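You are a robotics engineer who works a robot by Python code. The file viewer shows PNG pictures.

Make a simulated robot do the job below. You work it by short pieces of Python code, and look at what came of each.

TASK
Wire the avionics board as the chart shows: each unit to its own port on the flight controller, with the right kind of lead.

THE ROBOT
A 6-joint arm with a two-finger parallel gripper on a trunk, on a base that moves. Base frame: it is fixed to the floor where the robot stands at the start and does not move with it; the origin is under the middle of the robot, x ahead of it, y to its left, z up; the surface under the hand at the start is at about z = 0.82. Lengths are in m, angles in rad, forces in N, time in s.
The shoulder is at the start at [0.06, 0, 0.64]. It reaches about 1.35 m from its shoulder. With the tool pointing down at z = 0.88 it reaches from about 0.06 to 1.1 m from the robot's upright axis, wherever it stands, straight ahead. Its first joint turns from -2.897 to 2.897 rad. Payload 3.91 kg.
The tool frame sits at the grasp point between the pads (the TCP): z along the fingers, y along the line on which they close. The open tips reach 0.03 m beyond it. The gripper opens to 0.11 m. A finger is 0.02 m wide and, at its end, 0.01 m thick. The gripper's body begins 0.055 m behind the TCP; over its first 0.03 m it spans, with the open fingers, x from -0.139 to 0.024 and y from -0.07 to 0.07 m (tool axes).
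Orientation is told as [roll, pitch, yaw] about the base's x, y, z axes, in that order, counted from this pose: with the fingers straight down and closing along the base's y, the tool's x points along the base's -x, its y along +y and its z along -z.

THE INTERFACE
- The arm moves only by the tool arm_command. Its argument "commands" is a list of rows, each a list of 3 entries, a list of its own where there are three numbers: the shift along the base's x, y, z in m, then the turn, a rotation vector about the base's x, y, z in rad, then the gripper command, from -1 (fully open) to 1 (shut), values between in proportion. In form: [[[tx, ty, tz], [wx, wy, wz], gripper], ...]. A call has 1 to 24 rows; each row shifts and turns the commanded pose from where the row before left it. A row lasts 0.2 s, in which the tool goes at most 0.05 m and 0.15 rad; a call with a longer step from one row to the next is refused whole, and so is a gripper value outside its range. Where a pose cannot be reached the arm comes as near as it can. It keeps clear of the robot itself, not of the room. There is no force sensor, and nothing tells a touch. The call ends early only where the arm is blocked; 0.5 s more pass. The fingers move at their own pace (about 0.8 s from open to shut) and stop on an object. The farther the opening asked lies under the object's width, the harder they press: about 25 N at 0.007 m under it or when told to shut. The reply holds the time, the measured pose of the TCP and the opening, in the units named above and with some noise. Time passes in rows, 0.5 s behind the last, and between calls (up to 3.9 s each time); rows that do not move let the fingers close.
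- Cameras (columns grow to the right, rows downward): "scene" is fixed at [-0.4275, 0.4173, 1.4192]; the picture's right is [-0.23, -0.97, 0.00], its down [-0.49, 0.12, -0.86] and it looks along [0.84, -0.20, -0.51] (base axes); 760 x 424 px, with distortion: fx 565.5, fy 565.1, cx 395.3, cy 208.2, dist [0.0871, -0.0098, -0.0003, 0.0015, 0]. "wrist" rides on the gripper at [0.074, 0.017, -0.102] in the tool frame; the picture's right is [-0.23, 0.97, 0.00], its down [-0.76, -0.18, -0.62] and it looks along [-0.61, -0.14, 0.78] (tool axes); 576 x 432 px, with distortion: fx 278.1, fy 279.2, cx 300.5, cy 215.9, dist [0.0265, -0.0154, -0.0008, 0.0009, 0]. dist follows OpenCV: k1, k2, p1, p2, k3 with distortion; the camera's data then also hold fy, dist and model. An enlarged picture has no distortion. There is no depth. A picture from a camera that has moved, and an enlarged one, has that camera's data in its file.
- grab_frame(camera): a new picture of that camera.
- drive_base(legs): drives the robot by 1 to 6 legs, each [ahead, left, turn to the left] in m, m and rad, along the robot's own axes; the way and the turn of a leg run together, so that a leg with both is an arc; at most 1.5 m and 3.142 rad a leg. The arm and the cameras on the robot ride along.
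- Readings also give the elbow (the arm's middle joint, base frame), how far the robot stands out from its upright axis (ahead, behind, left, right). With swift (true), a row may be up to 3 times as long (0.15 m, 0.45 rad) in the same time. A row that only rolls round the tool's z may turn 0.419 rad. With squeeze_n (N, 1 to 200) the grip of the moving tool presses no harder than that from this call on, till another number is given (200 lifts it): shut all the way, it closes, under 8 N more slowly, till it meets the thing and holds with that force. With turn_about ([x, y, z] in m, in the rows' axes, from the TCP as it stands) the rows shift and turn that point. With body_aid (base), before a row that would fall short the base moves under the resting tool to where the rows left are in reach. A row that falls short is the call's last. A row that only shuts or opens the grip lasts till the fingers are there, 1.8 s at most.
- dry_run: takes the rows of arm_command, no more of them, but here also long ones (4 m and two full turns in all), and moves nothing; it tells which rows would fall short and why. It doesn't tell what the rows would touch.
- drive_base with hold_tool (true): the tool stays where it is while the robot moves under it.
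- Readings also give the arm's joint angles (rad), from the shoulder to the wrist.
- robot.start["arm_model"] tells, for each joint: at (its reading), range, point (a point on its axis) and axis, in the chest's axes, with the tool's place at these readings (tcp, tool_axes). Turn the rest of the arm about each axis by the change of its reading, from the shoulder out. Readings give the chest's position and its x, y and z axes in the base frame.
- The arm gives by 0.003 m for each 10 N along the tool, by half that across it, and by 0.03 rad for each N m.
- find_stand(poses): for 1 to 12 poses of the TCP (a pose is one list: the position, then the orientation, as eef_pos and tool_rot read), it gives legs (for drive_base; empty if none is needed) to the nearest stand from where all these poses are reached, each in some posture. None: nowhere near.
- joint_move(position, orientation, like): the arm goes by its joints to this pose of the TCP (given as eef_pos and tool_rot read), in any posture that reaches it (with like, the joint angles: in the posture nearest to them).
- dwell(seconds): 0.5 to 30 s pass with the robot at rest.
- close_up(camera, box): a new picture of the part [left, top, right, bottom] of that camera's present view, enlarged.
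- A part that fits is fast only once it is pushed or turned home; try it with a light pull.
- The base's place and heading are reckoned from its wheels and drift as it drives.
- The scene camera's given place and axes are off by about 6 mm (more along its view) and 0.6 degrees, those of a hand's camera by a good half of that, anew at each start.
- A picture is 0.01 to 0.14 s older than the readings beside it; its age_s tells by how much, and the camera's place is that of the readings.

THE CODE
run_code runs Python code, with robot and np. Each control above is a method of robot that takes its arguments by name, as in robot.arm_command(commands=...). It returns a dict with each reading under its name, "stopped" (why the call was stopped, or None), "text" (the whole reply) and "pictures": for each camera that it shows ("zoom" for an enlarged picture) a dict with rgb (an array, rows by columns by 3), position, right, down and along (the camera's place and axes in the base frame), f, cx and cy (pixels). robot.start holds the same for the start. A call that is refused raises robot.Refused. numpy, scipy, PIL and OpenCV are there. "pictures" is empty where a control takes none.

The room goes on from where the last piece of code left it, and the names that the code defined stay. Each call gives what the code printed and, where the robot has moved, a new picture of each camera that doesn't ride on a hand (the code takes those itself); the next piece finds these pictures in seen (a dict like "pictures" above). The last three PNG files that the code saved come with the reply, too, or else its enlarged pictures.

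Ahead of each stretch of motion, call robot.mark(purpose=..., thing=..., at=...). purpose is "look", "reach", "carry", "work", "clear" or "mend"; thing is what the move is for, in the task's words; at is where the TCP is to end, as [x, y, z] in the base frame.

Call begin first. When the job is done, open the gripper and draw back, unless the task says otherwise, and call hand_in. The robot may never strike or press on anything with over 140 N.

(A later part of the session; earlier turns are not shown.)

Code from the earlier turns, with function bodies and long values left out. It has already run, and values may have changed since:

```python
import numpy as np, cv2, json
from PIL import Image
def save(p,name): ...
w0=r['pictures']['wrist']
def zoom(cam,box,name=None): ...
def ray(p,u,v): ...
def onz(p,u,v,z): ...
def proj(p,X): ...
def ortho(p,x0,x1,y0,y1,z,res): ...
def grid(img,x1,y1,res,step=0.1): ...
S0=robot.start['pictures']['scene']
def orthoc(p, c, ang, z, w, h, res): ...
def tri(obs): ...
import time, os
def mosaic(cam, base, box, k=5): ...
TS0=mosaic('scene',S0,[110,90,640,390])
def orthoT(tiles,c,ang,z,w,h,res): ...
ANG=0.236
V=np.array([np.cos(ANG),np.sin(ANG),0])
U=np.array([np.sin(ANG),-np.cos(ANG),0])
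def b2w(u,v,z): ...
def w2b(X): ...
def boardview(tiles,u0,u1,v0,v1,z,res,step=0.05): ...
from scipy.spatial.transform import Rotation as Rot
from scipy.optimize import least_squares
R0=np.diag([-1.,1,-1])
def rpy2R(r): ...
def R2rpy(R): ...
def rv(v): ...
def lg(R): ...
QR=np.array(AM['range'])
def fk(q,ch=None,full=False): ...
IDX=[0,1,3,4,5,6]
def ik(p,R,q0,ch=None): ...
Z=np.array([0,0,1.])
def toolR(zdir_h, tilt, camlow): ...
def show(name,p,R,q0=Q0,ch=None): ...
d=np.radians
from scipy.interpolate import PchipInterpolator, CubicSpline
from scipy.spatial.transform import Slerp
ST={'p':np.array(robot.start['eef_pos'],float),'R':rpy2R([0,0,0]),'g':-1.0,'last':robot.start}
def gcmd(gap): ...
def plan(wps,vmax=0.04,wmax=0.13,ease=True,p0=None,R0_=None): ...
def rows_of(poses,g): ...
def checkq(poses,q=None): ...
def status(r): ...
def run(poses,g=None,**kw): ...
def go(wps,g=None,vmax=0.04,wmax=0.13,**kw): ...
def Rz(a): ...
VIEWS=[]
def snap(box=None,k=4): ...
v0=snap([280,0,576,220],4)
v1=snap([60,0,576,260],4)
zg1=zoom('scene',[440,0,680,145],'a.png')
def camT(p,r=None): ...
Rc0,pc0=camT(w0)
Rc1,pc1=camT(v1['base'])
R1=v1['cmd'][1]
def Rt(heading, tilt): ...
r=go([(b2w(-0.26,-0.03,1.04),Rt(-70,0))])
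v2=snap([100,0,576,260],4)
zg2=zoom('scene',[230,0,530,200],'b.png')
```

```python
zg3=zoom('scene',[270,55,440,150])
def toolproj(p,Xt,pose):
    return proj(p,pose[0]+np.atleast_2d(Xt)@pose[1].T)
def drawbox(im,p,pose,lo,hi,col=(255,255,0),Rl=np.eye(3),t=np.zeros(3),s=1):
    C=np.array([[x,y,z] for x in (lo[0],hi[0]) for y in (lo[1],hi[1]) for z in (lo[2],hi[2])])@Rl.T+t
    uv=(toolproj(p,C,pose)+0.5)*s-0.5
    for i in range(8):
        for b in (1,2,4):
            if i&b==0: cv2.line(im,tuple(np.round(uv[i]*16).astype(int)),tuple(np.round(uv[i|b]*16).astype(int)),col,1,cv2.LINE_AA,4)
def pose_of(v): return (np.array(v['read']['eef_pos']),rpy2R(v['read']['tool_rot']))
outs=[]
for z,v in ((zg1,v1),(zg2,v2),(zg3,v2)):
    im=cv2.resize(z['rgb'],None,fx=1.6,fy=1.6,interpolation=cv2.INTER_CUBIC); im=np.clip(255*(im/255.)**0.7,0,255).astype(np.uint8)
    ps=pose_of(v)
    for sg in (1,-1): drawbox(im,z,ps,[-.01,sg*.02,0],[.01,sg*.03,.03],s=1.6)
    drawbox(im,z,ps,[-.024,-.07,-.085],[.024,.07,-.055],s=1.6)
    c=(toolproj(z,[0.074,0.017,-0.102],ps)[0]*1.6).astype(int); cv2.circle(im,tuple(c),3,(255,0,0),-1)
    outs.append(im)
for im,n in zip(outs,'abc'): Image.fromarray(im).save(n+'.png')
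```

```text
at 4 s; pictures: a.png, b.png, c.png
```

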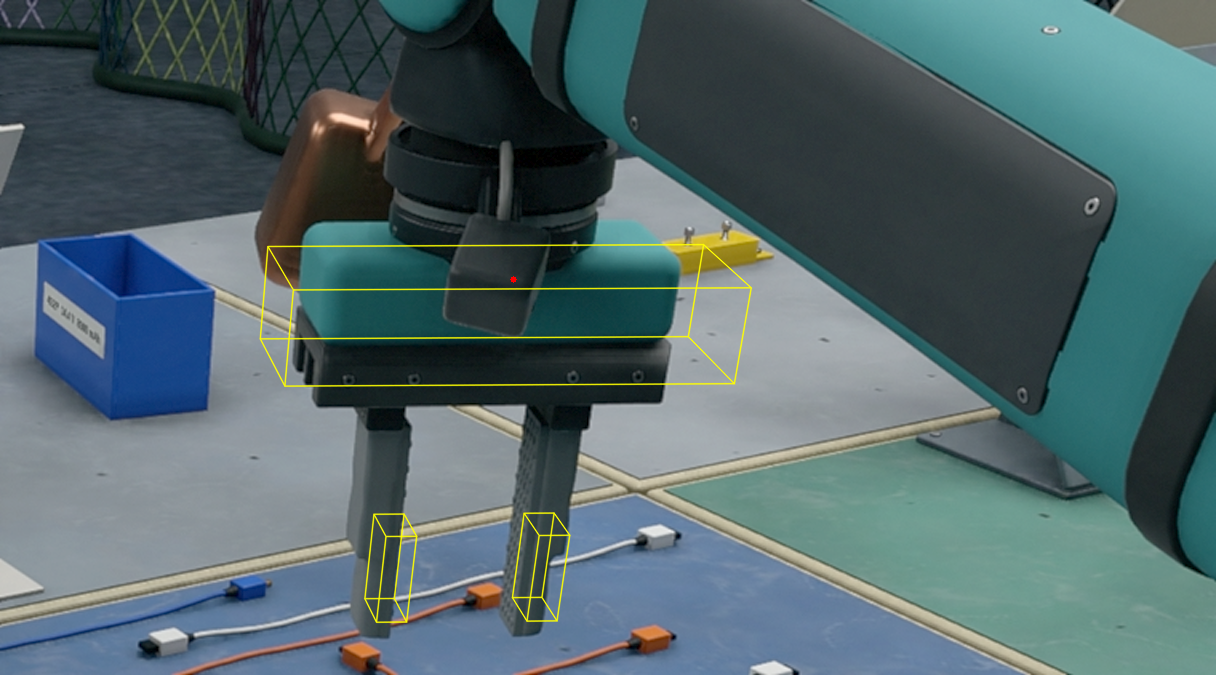

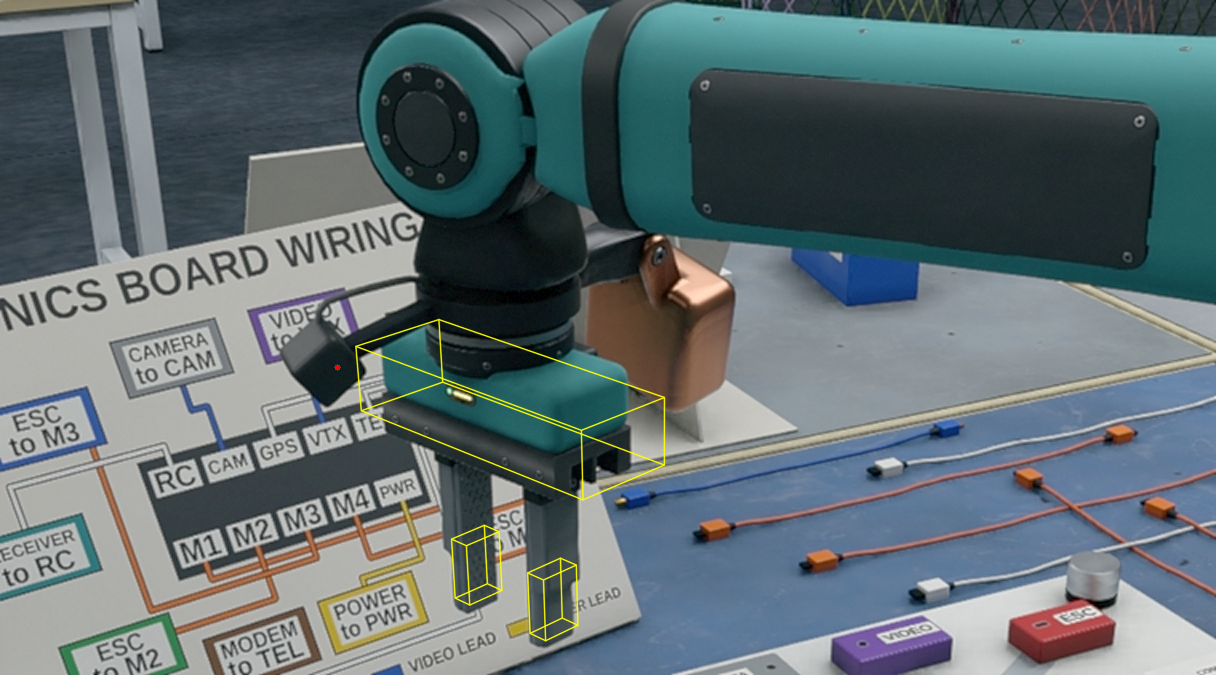

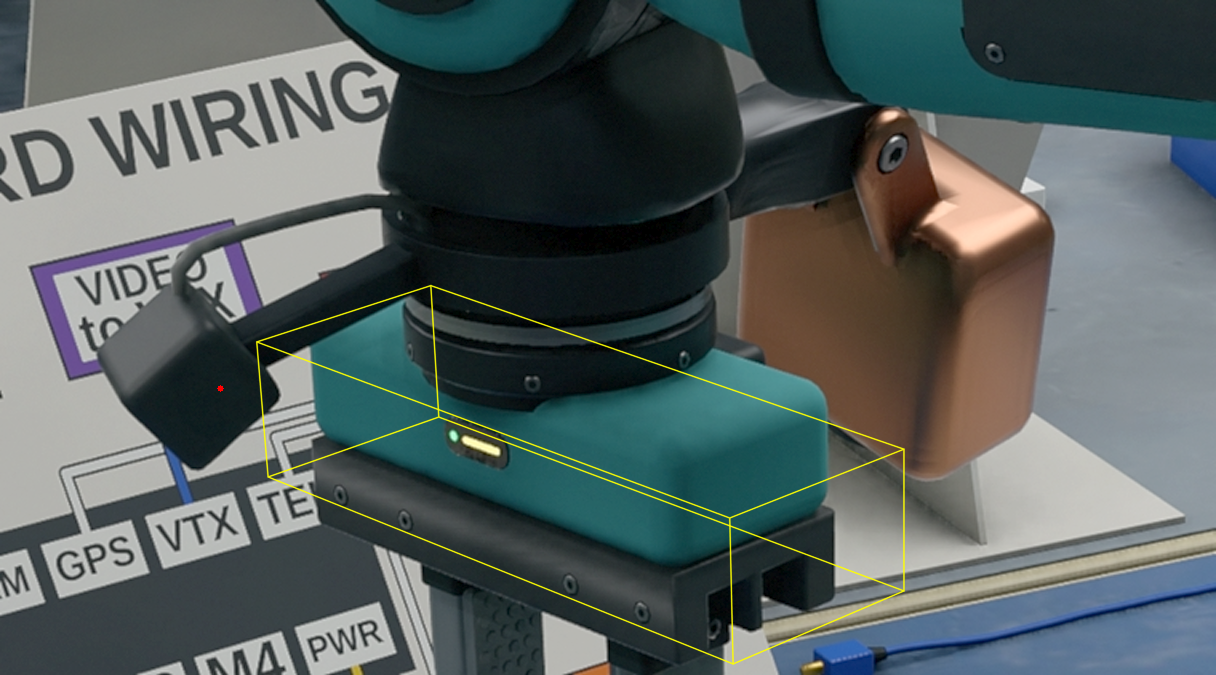

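```python
def ont(p,u,v,pose,ax,val):
    o,dd=ray(p,u,v); o=pose[1].T@(o-pose[0]); dd=pose[1].T@dd
    return o+dd*(val-o[ax])/dd[ax]
ps2=pose_of(v2); ps1=pose_of(v1)
f3=lambda u,v:(u/1.6+2,(v-12)/1.6)
f1=lambda u,v:((u+14)/1.6,(v-14)/1.6)
for w in (0.035,0.04,0.045,0.05):
    print(w,'left',np.round(ont(zg3,*f3(742,300),ps2,1,w),3),'nearTop',np.round(ont(zg3,*f3(965,255),ps2,1,-w),3),'nearBot',np.round(ont(zg3,*f3(922,480),ps2,1,-w),3),'farTop',np.round(ont(zg3,*f3(1054,215),ps2,1,-w),3),'farBot',np.round(ont(zg3,*f3(1032,428),ps2,1,-w),3))
    print('   zg1 top',np.round(ont(zg1,*f1(318,92),ps1,1,w),3),'bot',np.round(ont(zg1,*f1(255,240),ps1,1,w),3),np.round(ont(zg1,*f1(270,285),ps1,1,w),3))
# camera housing in camera axes
Rtc0=R0.T@Rc0; ptc0=np.array([0.074,0.017,-0.102])
outs=[]
for z,v,off in ((zg1,v1,(-14,14)),(zg3,v2,(-3,12))):
    im=cv2.resize(z['rgb'],None,fx=1.6,fy=1.6,interpolation=cv2.INTER_CUBIC); im=np.clip(255*(im/255.)**0.7,0,255).astype(np.uint8)
    zz=dict(z); zz['cx']+=off[0]/1.6; zz['cy']+=off[1]/1.6
    ps=pose_of(v)
    drawbox(im,zz,ps,[-.013,-.013,-.024],[.013,.013,0.0],Rl=Rtc0,t=ptc0,s=1.6)
    drawbox(im,zz,ps,[-.139,-.04,-.14],[-.10,.04,-.075],s=1.6)
    drawbox(im,zz,ps,[-.024,-.056,-.092],[.024,.056,-.055],s=1.6)
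    outs.append(im)
for im,n in zip(outs,'abc'): Image.fromarray(im).save(n+'.png')
```

```text
0.035 left [-0.085  0.035 -0.077] nearTop [-0.081 -0.035 -0.104] nearBot [-0.068 -0.035 -0.059] farTop [-0.109 -0.035 -0.106] farBot [-0.103 -0.035 -0.06 ]
   zg1 top [-0.118  0.035 -0.117] bot [-0.214  0.035 -0.04 ] [-0.175  0.035 -0.034]
0.04 left [-0.09   0.04  -0.075] nearTop [-0.076 -0.04  -0.107] nearBot [-0.063 -0.04  -0.061] farTop [-0.103 -0.04  -0.109] farBot [-0.097 -0.04  -0.063]
   zg1 top [-0.094  0.04  -0.122] bot [-0.186  0.04  -0.048] [-0.149  0.04  -0.041]
0.045 left [-0.095  0.045 -0.072] nearTop [-0.07  -0.045 -0.109] nearBot [-0.057 -0.045 -0.064] farTop [-0.097 -0.045 -0.111] farBot [-0.092 -0.045 -0.066]
   zg1 top [-0.069  0.045 -0.127] bot [-0.159  0.045 -0.055] [-0.123  0.045 -0.049]
0.05 left [-0.1   0.05 -0.07] nearTop [-0.065 -0.05  -0.112] nearBot [-0.052 -0.05  -0.067] farTop [-0.092 -0.05  -0.114] farBot [-0.086 -0.05  -0.069]
   zg1 top [-0.044  0.05  -0.132] bot [-0.132  0.05  -0.062] [-0.097  0.05  -0.056]
at 4 s; pictures: a.png, b.png
```

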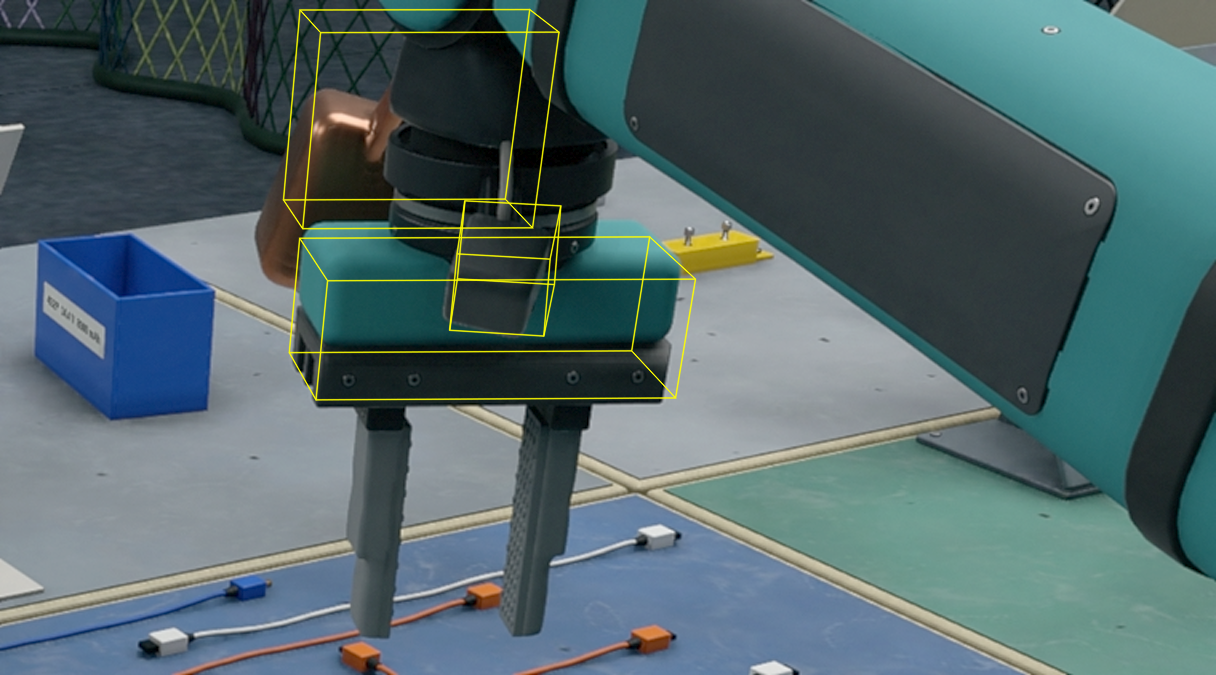

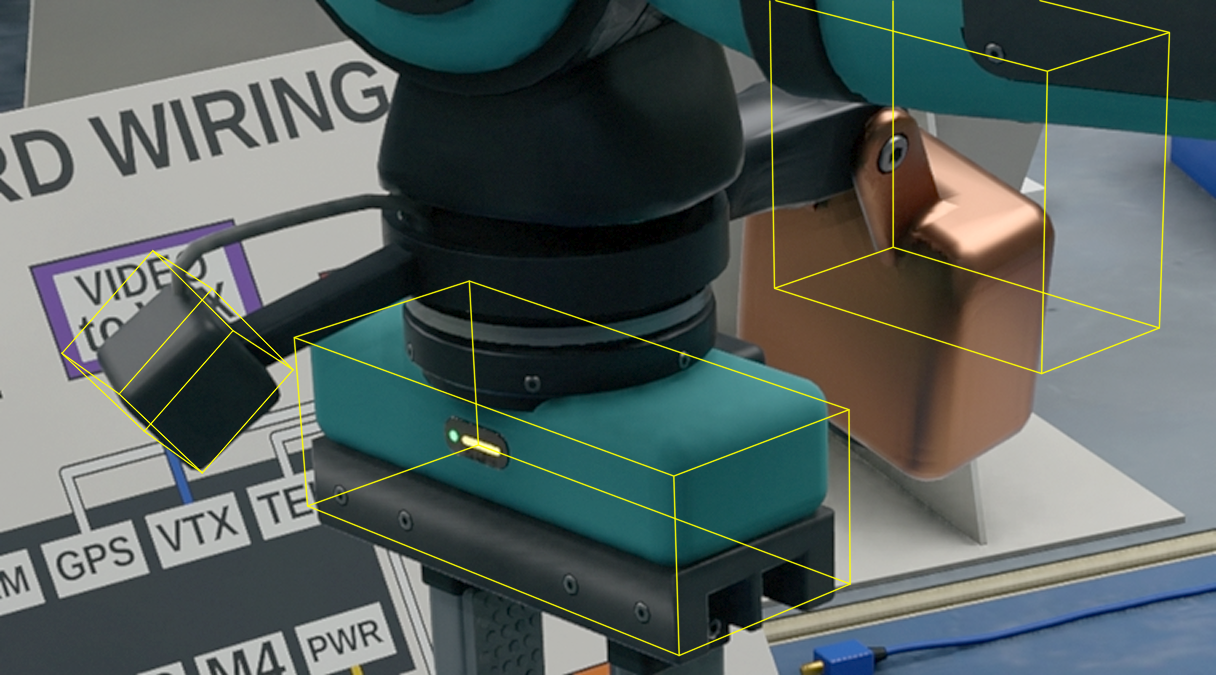

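```python
vS={'base':S0,'tiles':TS0,'scene':True}
sift=cv2.SIFT_create(contrastThreshold=0.02)
def feats(v,z,res=0.0004,reg=(-0.42,0.5,-0.2,0.3)):
    u0,u1,a0,a1=reg
    im=orthoT(v['tiles'],b2w((u0+u1)/2,(a0+a1)/2,0),ANG,z,u1-u0,a1-a0,res)
    g=cv2.cvtColor(im,cv2.COLOR_RGB2GRAY); m=cv2.erode((im.sum(2)>0).astype(np.uint8),np.ones((15,15)))
    kp=sift.detect(g,m)
    for k in kp: k.angle=0
    kp=list({(round(k.pt[0],1),round(k.pt[1],1)):k for k in kp}.values())
    kp,de=sift.compute(g,kp); pt=np.array([k.pt for k in kp])-0.25
    H,W=g.shape
    X=b2w((u0+u1)/2,(a0+a1)/2,z)+(pt[:,:1]-W/2)*res*U-(pt[:,1:]-H/2)*res*V
    Rc,pc=camT(v['base']); Xc=(X-pc)@Rc
    return {'X':X,'n':Xc[:,:2]/Xc[:,2:],'de':de,'im':im}
t=time.time(); FV=[feats(v,0.845) for v in (v0,v1,v2,vS)]; print([len(f['X']) for f in FV],time.time()-t)
def match(fa,fb,gate=0.012):
    D=np.linalg.norm(fa['X'][:,None,:2]-fb['X'][None,:,:2],axis=2)
    a=fa['de']/np.linalg.norm(fa['de'],axis=1,keepdims=True); b=fb['de']/np.linalg.norm(fb['de'],axis=1,keepdims=True)
    C=np.sqrt(np.maximum(2-2*a@b.T,0)); C[D>gate]=9
    j=C.argmin(1); s=np.sort(C,1); i=np.arange(len(j))
    ok=(s[:,0]<0.38)&(s[:,0]<0.7*s[:,1])&(C.argmin(0)[j]==i)
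    return i[ok],j[ok]
M={}
for a in range(4):
    for b in range(a+1,4):
        M[a,b]=match(FV[a],FV[b]); i,j=M[a,b]; dd=(FV[b]['X'][j]-FV[a]['X'][i])
        print(a,b,len(i),np.round(np.median(dd,0)*1000,1) if len(i) else '')
Image.fromarray(np.vstack([cv2.resize(FV[i]['im'],None,fx=0.45,fy=0.45,interpolation=cv2.INTER_AREA) for i in (1,2)])).save('a.png')
```

```text
[607, 1318, 856, 2454] 64.94359540939331
0 1 116 [ 1.4 -3.3  0. ]
0 2 4 [  1.4 -10.5   0. ]
0 3 217 [ 0.6 -1.2  0. ]
1 2 129 [-0.2 -7.   0. ]
1 3 425 [0.9 0.5 0. ]
2 3 164 [1.9 3.1 0. ]
at 4 s; pictures: a.png
```

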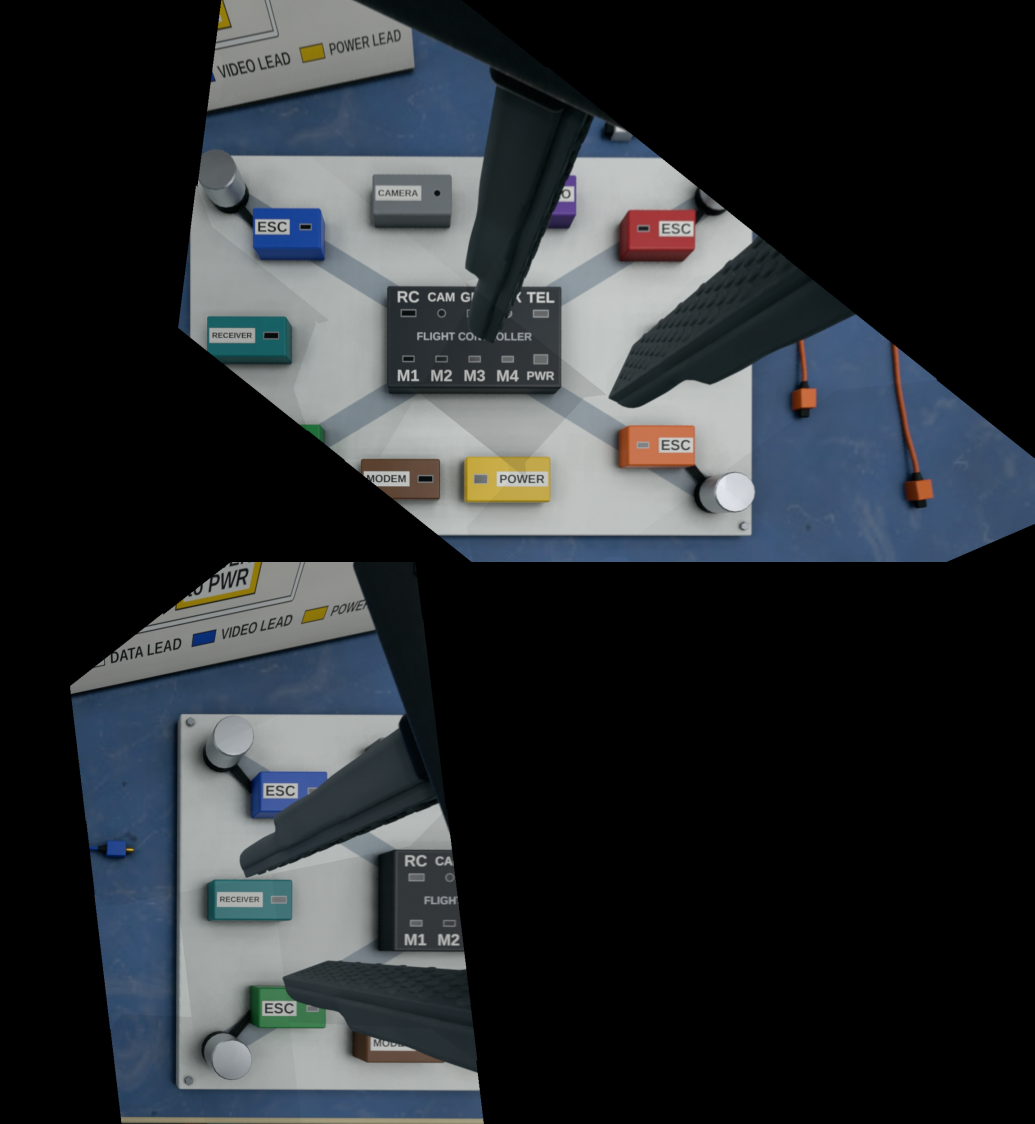

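```python
from scipy.sparse import lil_matrix
def tracks(FV,M):
    par={}
    def find(a):
        while par.setdefault(a,a)!=a: a=par[a]
        return a
    for (a,b),(i,j) in M.items():
        for x,y in zip(i,j): par[find((a,int(x)))]=find((b,int(y)))
    G={}
    for k in list(par): G.setdefault(find(k),[]).append(k)
    return [g for g in G.values() if len({a for a,_ in g})==len(g) and len(g)>=2]
def BA(views,obs,X0,sig_t=0.0004,sig_r=0.0015,he0=None,verbose=True):
    nv=len(views); npt=len(X0); vi=obs[:,0].astype(int); pi=obs[:,1].astype(int); n=obs[:,2:4]; sg=obs[:,4:5]
    RP=[camT(v['base']) for v in views]; sc=np.array([bool(v.get('scene')) for v in views])
    def cams(x):
        he=x[:6]; out=[]
        for k in range(nv):
            R,p=RP[k]; e=x[6+6*k:12+6*k]
            if not sc[k]:
                # per-view error acts at the TCP
                tcp=p-R@(Rtc0.T@ptc0); dR=rv(e[3:]); p=tcp+dR@(p-tcp)+e[:3]; R=dR@R
                p=p+R@he[:3]; R=R@rv(he[3:])
            else: p=p+e[:3]; R=rv(e[3:])@R
            out.append((R,p))
        return out
    ps=np.r_[[0.004]*3,[0.006]*3,np.concatenate([[0.007]*3+[0.01]*3 if s else [sig_t]*3+[sig_r]*3 for s in sc])]
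    nc=6+6*nv; x=np.zeros(nc); X=X0.copy()
    def res(x,X):
        C=cams(x); Rm=np.array([c[0] for c in C])[vi]; pm=np.array([c[1] for c in C])[vi]
        Xc=np.einsum('nij,ni->nj',Rm,X[pi]-pm); return (Xc[:,:2]/Xc[:,2:]-n)/sg
    for it in range(25):
        r=res(x,X); e=np.linalg.norm(r,axis=1); c=max(1.5,30*0.6**it); w=1/(1+(e/c)**2)
        Jc=np.zeros((len(r),2,nc)); Jp=np.zeros((len(r),2,3))
        for k in range(nc):
            x2=x.copy(); x2[k]+=1e-6; Jc[:,:,k]=(res(x2,X)-r)/1e-6
        for k in range(3):
            X2=X.copy(); X2[:,k]+=1e-6; Jp[:,:,k]=(res(x,X2)-r)/1e-6
        A=np.einsum('n,nai,naj->ij',w,Jc,Jc,optimize=True)+np.diag(1/ps**2); ga=np.einsum('n,nai,na->i',w,Jc,r)+x/ps**2
        D=np.zeros((npt,3,3))+np.eye(3)*1e2; B=np.zeros((npt,nc,3)); gb=np.zeros((npt,3))
        np.add.at(D,pi,np.einsum('n,nai,naj->nij',w,Jp,Jp)); np.add.at(B,pi,np.einsum('n,nai,naj->nij',w,Jc,Jp)); np.add.at(gb,pi,np.einsum('n,nai,na->ni',w,Jp,r))
        Di=np.linalg.inv(D); BD=B@Di; S=A-np.einsum('pik,pjk->ij',BD,B,optimize=True)
        dx=-np.linalg.solve(S,ga-np.einsum('pik,pk->i',BD,gb)); dX=-np.einsum('pij,pj->pi',Di,gb+np.einsum('pik,i->pk',B,dx))
        x+=dx; X+=dX
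    e=np.linalg.norm(res(x,X),axis=1); sd=np.sqrt(np.diag(np.linalg.inv(S)))
    if verbose:
        print('median res',np.median(e),'inl',(e<2).mean()); print('he',np.round(x[:6]*1000,2),'sd',np.round(sd[:6]*1000,2))
        for k in range(nv): print(k,np.round(x[6+6*k:12+6*k]*1000,2),'med',np.round(np.median(e[vi==k]),2))
    bad=np.zeros(npt); np.maximum.at(bad,pi,e)
    return x,X,cams(x),bad
def buildobs(FV,T,views):
    obs=[];X0=[]
    for k,g in enumerate(T):
        X0.append(FV[g[0][0]]['X'][g[0][1]])
        for a,i in g:
            dist=np.linalg.norm(FV[a]['X'][i]-views[a]['base']['position'])
            obs.append([a,k,*FV[a]['n'][i],0.00012/dist])
    return np.array(obs),np.array(X0)
BV=[v0,v1,v2,vS]; T=tracks(FV,M); obs,X0=buildobs(FV,T,BV)
xba,Xba,Cba,bad=BA(BV,obs,X0)
B=w2b(Xba[bad<2])*1000
for nm,(a,b,c,e_) in dict(FC=(-75,75,-45,45),recv=(-235,-160,-20,20),blue=(-195,-130,75,110),cam=(-90,-20,105,140),video=(15,90,105,140),red=(130,190,75,110),comp=(160,230,-20,20),orange=(130,190,-110,-75),power=(-10,65,-143,-105),modem=(-100,-30,-143,-105),green=(-195,-130,-110,-75),tableR=(270,500,-200,300),tableL=(-420,-270,-200,150)).items():
    s=(B[:,0]>a)&(B[:,0]<b)&(B[:,1]>c)&(B[:,1]<e_); print(nm,s.sum(),np.round(np.percentile(B[s,2],[10,25,50,75]),2) if s.any() else '')
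```

```text
median res 0.30263114242055006 inl 0.9686248331108144
he [ 1.33 -0.28  2.31 -0.3  -3.22 -1.98] sd [1.46 1.91 2.3  1.62 2.12 2.25]
0 [-0.09  0.11 -0.25  0.13  1.69 -1.11] med 0.28
1 [ 0.12 -0.17  0.17 -1.54 -1.08 -0.93] med 0.26
2 [ 0.01  0.06  0.07  0.27 -0.9   2.  ] med 0.35
3 [-12.01   0.64   6.13   1.11  -4.25  -0.6 ] med 0.34
FC 285 [849.2  849.26 849.32 849.37]
recv 54 [849.39 849.44 849.47 849.49]
blue 29 [849.5  849.54 849.6  849.62]
cam 45 [849.41 849.45 849.51 849.58]
video 24 [849.55 849.57 849.6  849.62]
red 24 [849.6  849.65 849.74 849.84]
comp 17 [849.56 849.62 849.68 849.72]
orange 21 [849.56 849.57 849.61 849.63]
power 34 [849.39 849.45 849.49 849.52]
modem 22 [849.41 849.43 849.46 849.54]
green 19 [849.39 849.44 849.48 849.54]
tableR 0 
tableL 0
at 4 s; pictures: none, as the robot has not moved
```

```python
CAL={'he':xba[:6].copy(),'sc':xba[6+6*3:12+6*3].copy()}
def stitch(tiles):
    f=np.median([t['f'] for t in tiles]); 
    ext=np.array([[-t['cx']/t['f'],-t['cy']/t['f'],(t['rgb'].shape[1]-1-t['cx'])/t['f'],(t['rgb'].shape[0]-1-t['cy'])/t['f']] for t in tiles])
    x0,y0=ext[:,:2].min(0); x1,y1=ext[:,2:].max(0); W=int((x1-x0)*f)+1; H=int((y1-y0)*f)+1
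    acc=np.zeros((H,W,3),np.float32); ws=np.zeros((H,W),np.float32); cx=-x0*f; cy=-y0*f
    for t in tiles:
        s=f/t['f']; A=np.array([[s,0,cx-s*t['cx']],[0,s,cy-s*t['cy']]]); h,w=t['rgb'].shape[:2]
        yy,xx=np.mgrid[:h,:w]; wt=(np.minimum(np.minimum(xx,w-1-xx),np.minimum(yy,h-1-yy))).astype(np.float32)**2*(t['rgb'].sum(2)>0)
        a0,b0=max(0,int(A[0,2])-1),max(0,int(A[1,2])-1); a1,b1=min(W,int(A[0,2]+s*w)+2),min(H,int(A[1,2]+s*h)+2); A[0,2]-=a0; A[1,2]-=b0
        ww=cv2.warpAffine(wt,A,(a1-a0,b1-b0)); acc[b0:b1,a0:a1]+=cv2.warpAffine(t['rgb'].astype(np.float32),A,(a1-a0,b1-b0),flags=cv2.INTER_CUBIC,borderMode=cv2.BORDER_REPLICATE)*ww[...,None]; ws[b0:b1,a0:a1]+=ww
    t=tiles[0]
    return {'rgb':np.clip(acc/np.maximum(ws,1e-6)[...,None],0,255).astype(np.uint8),'f':f,'cx':cx,'cy':cy,**{k:np.array(t[k]) for k in ('position','right','down','along')}}
def withpose(p,R,pos):
    q=dict(p); q['right'],q['down'],q['along']=R.T.copy(); q['position']=np.array(pos); return q
def corr(p,scene=False):
    R,pos=camT(p)
    if scene: e=CAL['sc']; return withpose(p,rv(e[3:])@R,pos+e[:3])
    he=CAL['he']; return withpose(p,R@rv(he[3:]),pos+R@he[:3])
for v,c in zip(BV,Cba): v['img']=stitch(v['tiles']); v['cimg']=withpose(v['img'],*c); print(v['img']['rgb'].shape,v['img']['f'])
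def crop(p,X,half,s=1):
    c=proj(p,X)[0]; q=dict(p); A=np.array([[s,0,half*s-s*c[0]],[0,s,half*s-s*c[1]]],float)
    q['rgb']=cv2.warpAffine(p['rgb'],A,(int(2*half*s),int(2*half*s)),flags=cv2.INTER_CUBIC); q['f']=p['f']*s; q['cx']=p['cx']*s+A[0,2]; q['cy']=p['cy']*s+A[1,2]; return q
def gam(im,g=0.65): return np.clip(255*(im/255.)**g,0,255).astype(np.uint8)
Xp=b2w(-.318,.04,.83)
zp=zoom('wrist',[347,0,443,72]); zpc=withpose(zp,*Cba[2]); zs2=withpose(zoom('scene',[250,230,376,300]),*Cba[3])
ca=crop(zpc,Xp,150,2); cb=crop(zs2,Xp,100,3)
Image.fromarray(gam(np.hstack([ca['rgb'],cb['rgb']]))).save('a.png')
```

```text
(884, 1189, 3) 1126.3
(1040, 2064, 3) 1121.0
(1042, 1905, 3) 1122.4
(1501, 2632, 3) 2842.7
at 4 s; pictures: a.png
```

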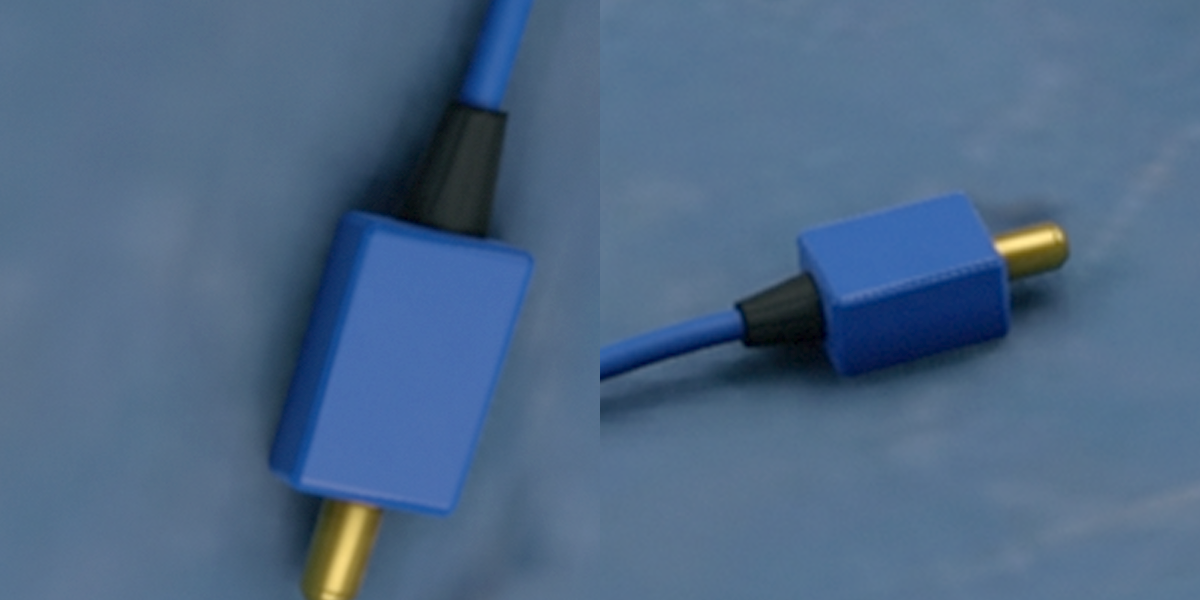

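```python
from scipy.ndimage import map_coordinates, gaussian_filter
# plug frame: x toward the nose, y across the wide side, z up as it lies; origin at the body's centre
DIM={'video':[0.018,0.011,0.011],'motor':[0.018,0.014,0.011],'data':[0.018,0.0155,0.011],'power':[0.018,0.0145,0.0135]}
NOSE={'video':[0.008,0.004,0.004],'motor':[0.008,0.008,0.0035],'data':[0.008,0.0115,0.004],'power':[0.008,0.010,0.007]}
RB=0.0008
SG=np.array([[x,y,z] for x in (-1,1) for y in (-1,1) for z in (-1,1)],float)
def chan(rgb,kind):
    c=rgb.astype(np.float32)+8; r,g,b=c[...,0],c[...,1],c[...,2]
    if kind=='video': return np.clip((b-0.5*(r+g))/(b+r+g+40)*6,0,2.0)
    if kind=='motor': return np.clip((r-0.5*(b+g))/(b+r+g+40)*4,-0.2,1.2)
    if kind=='power': return np.clip((0.5*(r+g)-b)/(b+r+g+40)*4,-0.2,1.2)
    return np.log(r+10)*0.8
def sil(p,c,R,dim):
    P=c+(SG*(np.array(dim)/2-RB))@R.T; uv=proj(p,P); h=cv2.convexHull(uv.astype(np.float32),returnPoints=False)[:,0]
    return P,uv,h
def plugparts(kind,dim=None):
    dim=dim or DIM[kind]; n=NOSE[kind]; a=np.linspace(0,2*np.pi,12,endpoint=False); L=dim[0]/2
    ring=lambda x,r: np.stack([np.full(12,x),r*np.cos(a),r*np.sin(a)],1)
    nose=np.vstack([ring(L,n[1]/2),ring(L+n[0],n[1]/2)]) if kind=='video' else SG*np.array(n)/2+[L+n[0]/2,0,0]
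    return nose,np.vstack([ring(-L,0.0031),ring(-L-0.007,0.002)])
def edgesamples(p,c,R,dim,kind,rng,occ=None):
    P,uv,h=sil(p,c,R,dim); ch=p.setdefault('_'+kind,gaussian_filter(chan(p['rgb'],kind),0.7)); cen=uv.mean(0); out=[]
    pxmm=p['f']/((c-p['position'])@p['along'])*1e-3; rng=max(2.0,rng*pxmm)
    nose,rel=plugparts(kind,list(dim)); view=(p['position']-c)@R
    hull=[cv2.convexHull(proj(p,c+q@R.T).astype(np.float32)) for q,vis in ((nose,view[0]>dim[0]/2),(rel,view[0]<-dim[0]/2)) if vis]
    for i,j in zip(h,np.roll(h,-1)):
        t=uv[j]-uv[i]; L=np.linalg.norm(t)
        if L<0.8*pxmm: continue
        t/=L; n=np.array([t[1],-t[0]]); n*=np.sign(n@(uv[i]-cen))
        for s in np.linspace(0.05,0.95,max(2,int(L/pxmm/0.6))):
            X=P[i]*(1-s)+P[j]*s; dep=(X-p['position'])@p['along']; q=proj(p,X)[0]+n*RB*p['f']/dep
            if any(cv2.pointPolygonTest(hh,tuple(map(float,q)),True)>-0.5*pxmm for hh in hull): continue
            if occ is not None and any(cv2.pointPolygonTest(hh,tuple(map(float,q)),True)>-0.5*pxmm for hh in occ): continue
            k=np.arange(-rng-1,rng+1.01,0.5); pts=q+k[:,None]*n
            if pts.min()<2 or pts[:,0].max()>ch.shape[1]-3 or pts[:,1].max()>ch.shape[0]-3: continue
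            pr=sum(map_coordinates(ch,[(pts+o*t)[:,1],(pts+o*t)[:,0]],order=1) for o in (-1.5,0,1.5))/3
            gq=gaussian_filter(-np.gradient(pr)*2,1.0)
            if kind=='data': gq=np.where(gq>0,gq,-0.6*gq)
            m=2+np.argmax(gq[2:-2])
            if gq[m]<0.02 or gq[m]<gq[m-1] or gq[m]<gq[m+1]: continue
            den=gq[m-1]-2*gq[m]+gq[m+1]; kk=k[m]+(0.25*(gq[m-1]-gq[m+1])/den if den<0 else 0)
            out.append((i,j,s,n,q+kk*n,pxmm))
    return out
def fitplug(ims,c,R,kind,sig=(3,3,3,100,100,100),fitdim=False,rngs=(2.5,1.5,0.8,0.5,0.4),occ=None,dim=None,verbose=True):
    # sig: prior in plug axes (mm, mrad)
    c0,R0_=np.array(c,float),np.array(R); dim0=np.array(dim or DIM[kind]); x=np.zeros(9); sg=np.r_[sig,[2 if fitdim else 1e-3]*3]
    def un(x): return c0+R0_@x[:3]*1e-3,R0_@rv(x[3:6]*1e-3),dim0+x[6:]*1e-3
    for rng in rngs:
        E=[edgesamples(p,*un(x),kind,rng,occ[k] if occ else None) for k,p in enumerate(ims)]
        A=[[np.array([e[m] for e in Ek]) for m in range(6)] for Ek in E]
        def f(x,raw=False):
            c,R,dim=un(x); P=c+(SG*(dim/2-RB))@R.T; r=[]
            for p,(i,j,s,n,q,pm) in zip(ims,A):
                if len(i)==0: continue
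                X=P[i]*(1-s[:,None])+P[j]*s[:,None]; dep=(X-p['position'])@p['along']
                r.append((((proj(p,X)-q)*n).sum(1)+RB*p['f']/dep)/pm)
            r=np.concatenate(r)
            if raw: return r
            sc=max(0.12,rng*0.25); return np.r_[np.sign(r)*np.sqrt(np.log1p((r/sc)**2))*sc/0.25,x/sg]
        s=least_squares(f,x,x_scale=np.minimum(sg,[1,1,1,50,50,50,1,1,1])); x=s.x
    r=f(x,True); sd=np.sqrt(np.diag(np.linalg.inv(s.jac.T@s.jac)))
    if verbose: print('fit n',[len(e) for e in E],'med %.3f mm'%np.median(abs(r)),'inl %.2f'%(abs(r)<0.25).mean(),'dx',np.round(x[:6],2),'sd',np.round(sd[:6],2),('dim',np.round(un(x)[2]*1000,2)) if fitdim else '')
    return un(x)
def drawplug(p,c,R,kind,half=0.022,size=500,dim=None,extra=None,g=0.65):
    dim=list(dim) if dim is not None else DIM[kind]
    hp=half*p['f']/((c-p['position'])@p['along']); q=crop(p,c,hp,size/2/hp); im=np.ascontiguousarray(gam(cv2.resize(q['rgb'],(size,size)),g))
    def poly(uv,col): cv2.polylines(im,[np.round(np.array(uv)*16).astype(np.int32).reshape(-1,1,2)],True,col,1,cv2.LINE_AA,4)
    P,uv,h=sil(q,c,R,dim); a=np.linspace(0,2*np.pi,16); dep=(P-q['position'])@q['along']
    pts=(uv[:,None]+(RB*q['f']/dep)[:,None,None]*np.stack([np.cos(a),np.sin(a)],1)).reshape(-1,2)
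    poly(cv2.convexHull(pts.astype(np.float32)),(0,255,0))
    for part in plugparts(kind,dim): poly(cv2.convexHull(proj(q,c+part@R.T).astype(np.float32)),(255,0,255))
    for X,col in (extra or []): poly(proj(q,X),col)
    return im
def plugR(head):  # heading of the nose in board frame, deg (0=+v, +left)
    h=Rz(d(head))@V; return np.stack([h,np.cross(Z,h),Z],1)
def head_of(R): return np.degrees(np.arctan2(-R[:,0]@U,R[:,0]@V))
A=[tri([(ca,*a),(cb,b[0]-600,b[1])]) for a,b in (((372,222),(835,298)),((533,255),(797,240)),((457,517),(965,190)),((295,487),(1005,255)))]
for X,e in A: print(np.round(w2b(X)*1000,1),np.round(e,4))
c=np.mean([a[0] for a in A],0)-[0,0,0.0055]
c,R,dim=fitplug([zpc,zs2],c,plugR(-90),'video',sig=(3,3,3,1,1,100),fitdim=True)
print(w2b(c)*1000,head_of(R),'table',c[2]-dim[2]/2)
Image.fromarray(np.hstack([drawplug(p,c,R,'video',dim=dim) for p in (zpc,zs2)])).save('a.png')
```

```text
[-323.4   44.1  829.4] [0. 0.]
[-322.8   57.4  827.7] [0. 0.]
[-305.2   57.2  828.3] [0.0001 0.0001]
[-305.9   43.5  829.2] [0.0001 0.0001]
fit n [100, 87] med 0.025 mm inl 0.86 dx [-1.200e-01 -1.300e-01  9.600e-01 -1.000e-02  0.000e+00 -4.404e+01] sd [0.05 0.04 0.06 1.   1.   5.73] ('dim', array([18.31, 13.87,  9.41]))
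[-314.44389031   50.41127616  824.12971587] -92.5231358461424 table 0.819423747805762
at 4 s; pictures: a.png
```

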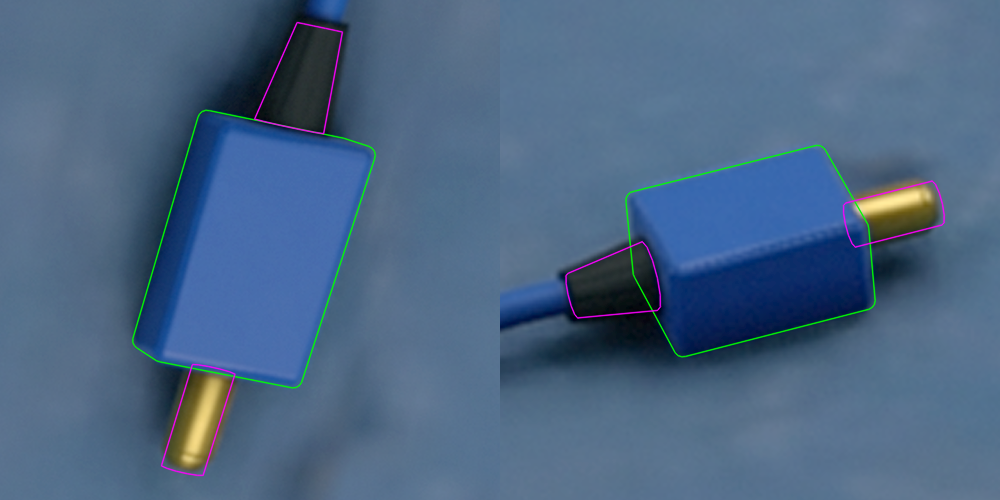

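```python
np.set_printoptions(suppress=True,linewidth=160)
c,R,dim=fitplug([zpc,zs2],c,R,'video',sig=(3,3,3,100,100,100),fitdim=True,dim=list(dim)); print(np.round(R[2],3)); cB,RB_=c,R
ims=[drawplug(zs2,c,R,'video',dim=dim,size=400)]
def szoom(X):
    u,v=proj(corr(S0,True),X)[0]; u=np.clip(u,63,760-64); v=np.clip(v,35,424-36)
    return corr(zoom('scene',[u-63,v-35,u+63,v+35]),True)
ZT=0.8195
def seed(p,u,v,z=0.826):  # board position as read in the uncorrected scene ortho
    q=proj(S0,b2w(u,v,z))[0]; return onz(corr(S0,True),*q,ZT+0.0055)
c=seed(None,.303,-.05); zs=szoom(c)
c,R,dim=fitplug([zs],c,plugR(180),'motor',sig=(5,5,0.5,1,1,150),rngs=(4,3,2,1))
c,R,dim=fitplug([zs,v0['cimg'],v1['cimg']],c,R,'motor',sig=(3,3,3,1,1,100),fitdim=True); print(w2b(c)*1000,head_of(R),'table',c[2]-dim[2]/2)
ims+=[drawplug(p,c,R,'motor',dim=dim,size=400) for p in (zs,v0['cimg'])]
im2=[]
for kind,(u,v),h in (('data',(-.517,-.066),180),('power',(-.451,-.157),180),('data',(.135,.196),90)):
    c=seed(None,u,v); zs=szoom(c)
    c,R,dim=fitplug([zs],c,plugR(h),kind,sig=(5,5,0.3,1,1,150),rngs=(4,3,2,1,0.6,0.5),fitdim=True); print(kind,w2b(c)*1000,head_of(R),'table',c[2]-dim[2]/2)
    im2.append(drawplug(zs,c,R,kind,dim=dim,size=400))
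Image.fromarray(np.vstack([np.hstack(ims),np.hstack(im2)])).save('a.png')
```

```text
fit n [98, 87] med 0.025 mm inl 0.87 dx [ 0.11  0.   -0.   -4.89 -0.11  0.25] sd [ 0.06  0.04  0.06 46.98 11.97  8.26] ('dim', array([18.1 , 13.83,  9.47]))
[ 0.    -0.005  1.   ]
fit n [80] med 0.203 mm inl 0.55 dx [  1.15  -0.35  -0.28  -0.07  -0.2  -37.88] sd [ 0.6   0.72  0.49  1.    1.   19.27] 
fit n [85, 0, 89] med 0.063 mm inl 0.78 dx [-1.23  1.51 -0.51 -0.05 -0.03 37.25] sd [0.12 0.14 0.12 1.   1.   8.95] ('dim', array([18.02, 14.71,  9.31]))
[315.83573194 -47.36791936 824.20812583] 179.96368478449259 table 0.8195512720681267
fit n [79] med 0.014 mm inl 1.00 dx [ 1.43 -0.62 -0.01  0.    0.   60.07] sd [0.65 0.04 0.3  1.   1.   7.94] ('dim', array([18.17, 14.08, 10.63]))
data [-520.09999549  -64.57182362  824.99312174] -176.55836183895318 table 0.8196764449182262
fit n [81] med 0.025 mm inl 0.89 dx [ 0.96 -0.91 -0.01 -0.    0.    5.56] sd [0.48 0.07 0.3  1.   1.   9.33] ('dim', array([17.64, 13.68, 11.75]))
power [-453.37220629 -157.11565302  824.99459811] -179.6815663949149 table 0.8191204936724769
fit n [79] med 0.016 mm inl 0.99 dx [  0.48   0.09  -0.    -0.    -0.02 -13.66] sd [ 0.36  0.48  0.3   1.    1.   14.17] ('dim', array([18.17, 14.13,  9.78]))
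data [144.70131582 204.6352368  824.9964594 ] 89.21738464936142 table 0.8201049239645944
at 4 s; pictures: a.png
```

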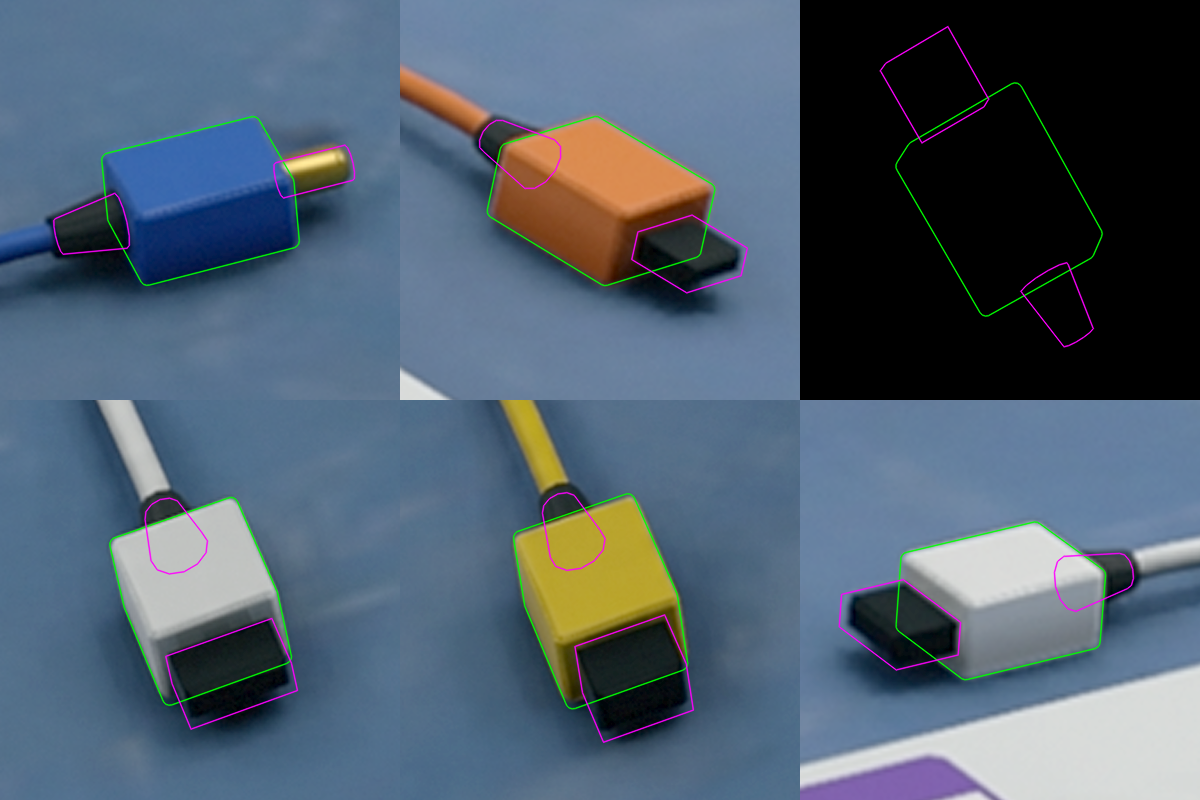

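```python
DIM={'video':[0.0181,0.0139,0.0096],'motor':[0.0181,0.0141,0.0096],'data':[0.0181,0.0141,0.0099],'power':[0.018,0.0139,0.0117]}
NOSE={'video':[0.0078,0.004,0.004],'motor':[0.0075,0.0075,0.003],'data':[0.0075,0.011,0.0035],'power':[0.0075,0.0095,0.006]}
def grasp_pose(c,R,alpha,zg,s1=-0.0055,h1=0.0006):
    h=R[:,0].copy(); h[2]=0; h/=np.linalg.norm(h); Rt_=toolR(h,d(alpha),True)
    C1=np.array([c[0],c[1],zg+h1])+s1*h
    return C1-Rt_@np.array([0.01,0,0.03]),Rt_
pg,Rg=grasp_pose(cB,RB_,52,ZT)
print(w2b(pg))
hh=RB_[:,0]
r=go([(pg+Z*0.045-hh*0.012,Rg)],g=gcmd(0.034))
v3=snap([200,0,440,260],4); save(v3['base'],'a.png')
zg4=zoom('scene',[170,110,380,290],'b.png')
```

```text
[-0.33729613  0.05141373  0.84644995]
t 7.2 b [-350.2   52.1  894.1] dp [-0.   1.   2.7] dR [ 0.002  0.    -0.002] gap 0.034 q [-1.073, 0.143, 0.0, 1.88, -0.548, 1.85, 2.506] stopped None
at 7 s; pictures: scene, a.png, b.png
```

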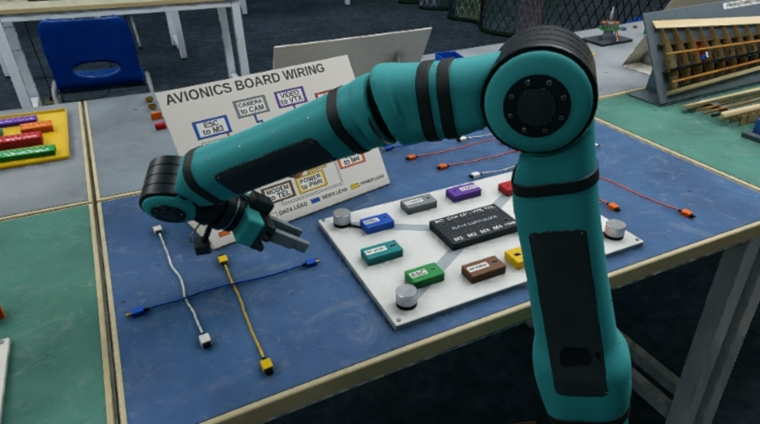

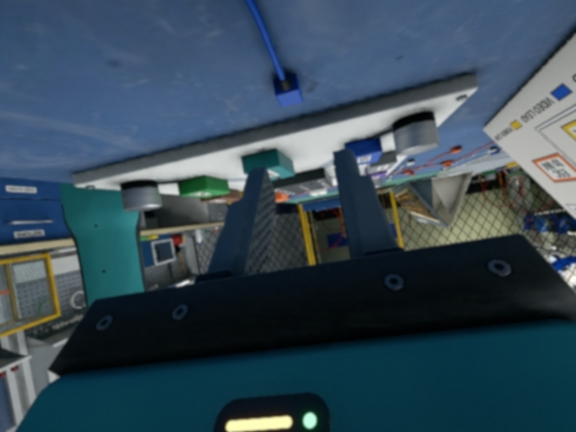

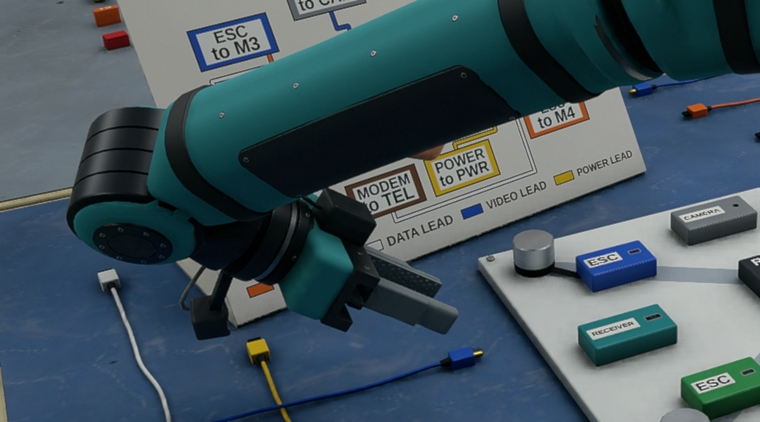

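```python
def wz(cx,cy,k=6):
    w,h=576//k,432//k; return zoom('wrist',[np.clip(cx-w/2,0,576-w),np.clip(cy-h/2,0,432-h),np.clip(cx-w/2,0,576-w)+w,np.clip(cy-h/2,0,432-h)+h])
v3['img']=stitch(v3['tiles']); p3=corr(wz(288,88))
c3,R3,_=fitplug([p3],cB,RB_,'video',sig=(0.5,3,3,1,1,10),rngs=(3,2,1,0.6,0.4))
print(w2b(c3)*1000,w2b(cB)*1000)
ft=stitch([wz(255,190),wz(350,180),wz(255,240),wz(355,225),wz(300,180)])
def toolcam(p):  # the picture posed in tool axes
    he=CAL['he']; return withpose(p,RTC@rv(he[3:]),PTC+RTC@he[:3])
# nominal mount from the readings
Rs=[];Ps=[]
for v in (v0,v1,v2,v3):
    Rc,pc=camT(v['base']); pt,Rt_=pose_of(v); Rs.append(Rt_.T@Rc); Ps.append(Rt_.T@(pc-pt)); print(np.round(Ps[-1]*1000,2),np.round(lg(Rs[-1]@Rtc0.T)*1000,2))
RTC=Rot.from_matrix(np.array(Rs)).mean().as_matrix(); PTC=np.mean(Ps,0)
q=toolcam(ft); im=np.ascontiguousarray(gam(ft['rgb'],0.5))
for sg in (1,-1): drawbox(im,q,(np.zeros(3),np.eye(3)),[-.01,sg*.017,0.004],[.01,sg*.027,.03])
Image.fromarray(im).save('a.png'); Image.fromarray(np.hstack([drawplug(p3,cB,RB_,'video'),drawplug(p3,c3,R3,'video')])).save('b.png')
zg5=zoom('scene',[215,185,335,255],'c.png')
```

```text
fit n [80] med 0.030 mm inl 0.97 dx [ 0.27 -0.59  1.36 -0.04 -0.01 -8.65] sd [0.41 0.06 0.19 1.   0.99 5.85] 
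[-314.08735422   49.81284634  825.48486966] [-314.33445237   50.40774381  824.1264918 ]
[  74.53   16.85 -103.38] [ 1.  0. -2.]
[  74.77   16.1  -101.55] [ 0.61  2.43 -0.63]
[  76.38   16.54 -102.16] [0.46 0.07 0.39]
[  74.71   15.69 -101.8 ] [-1.4   1.42 -1.1 ]
at 7 s; pictures: a.png, b.png, c.png
```

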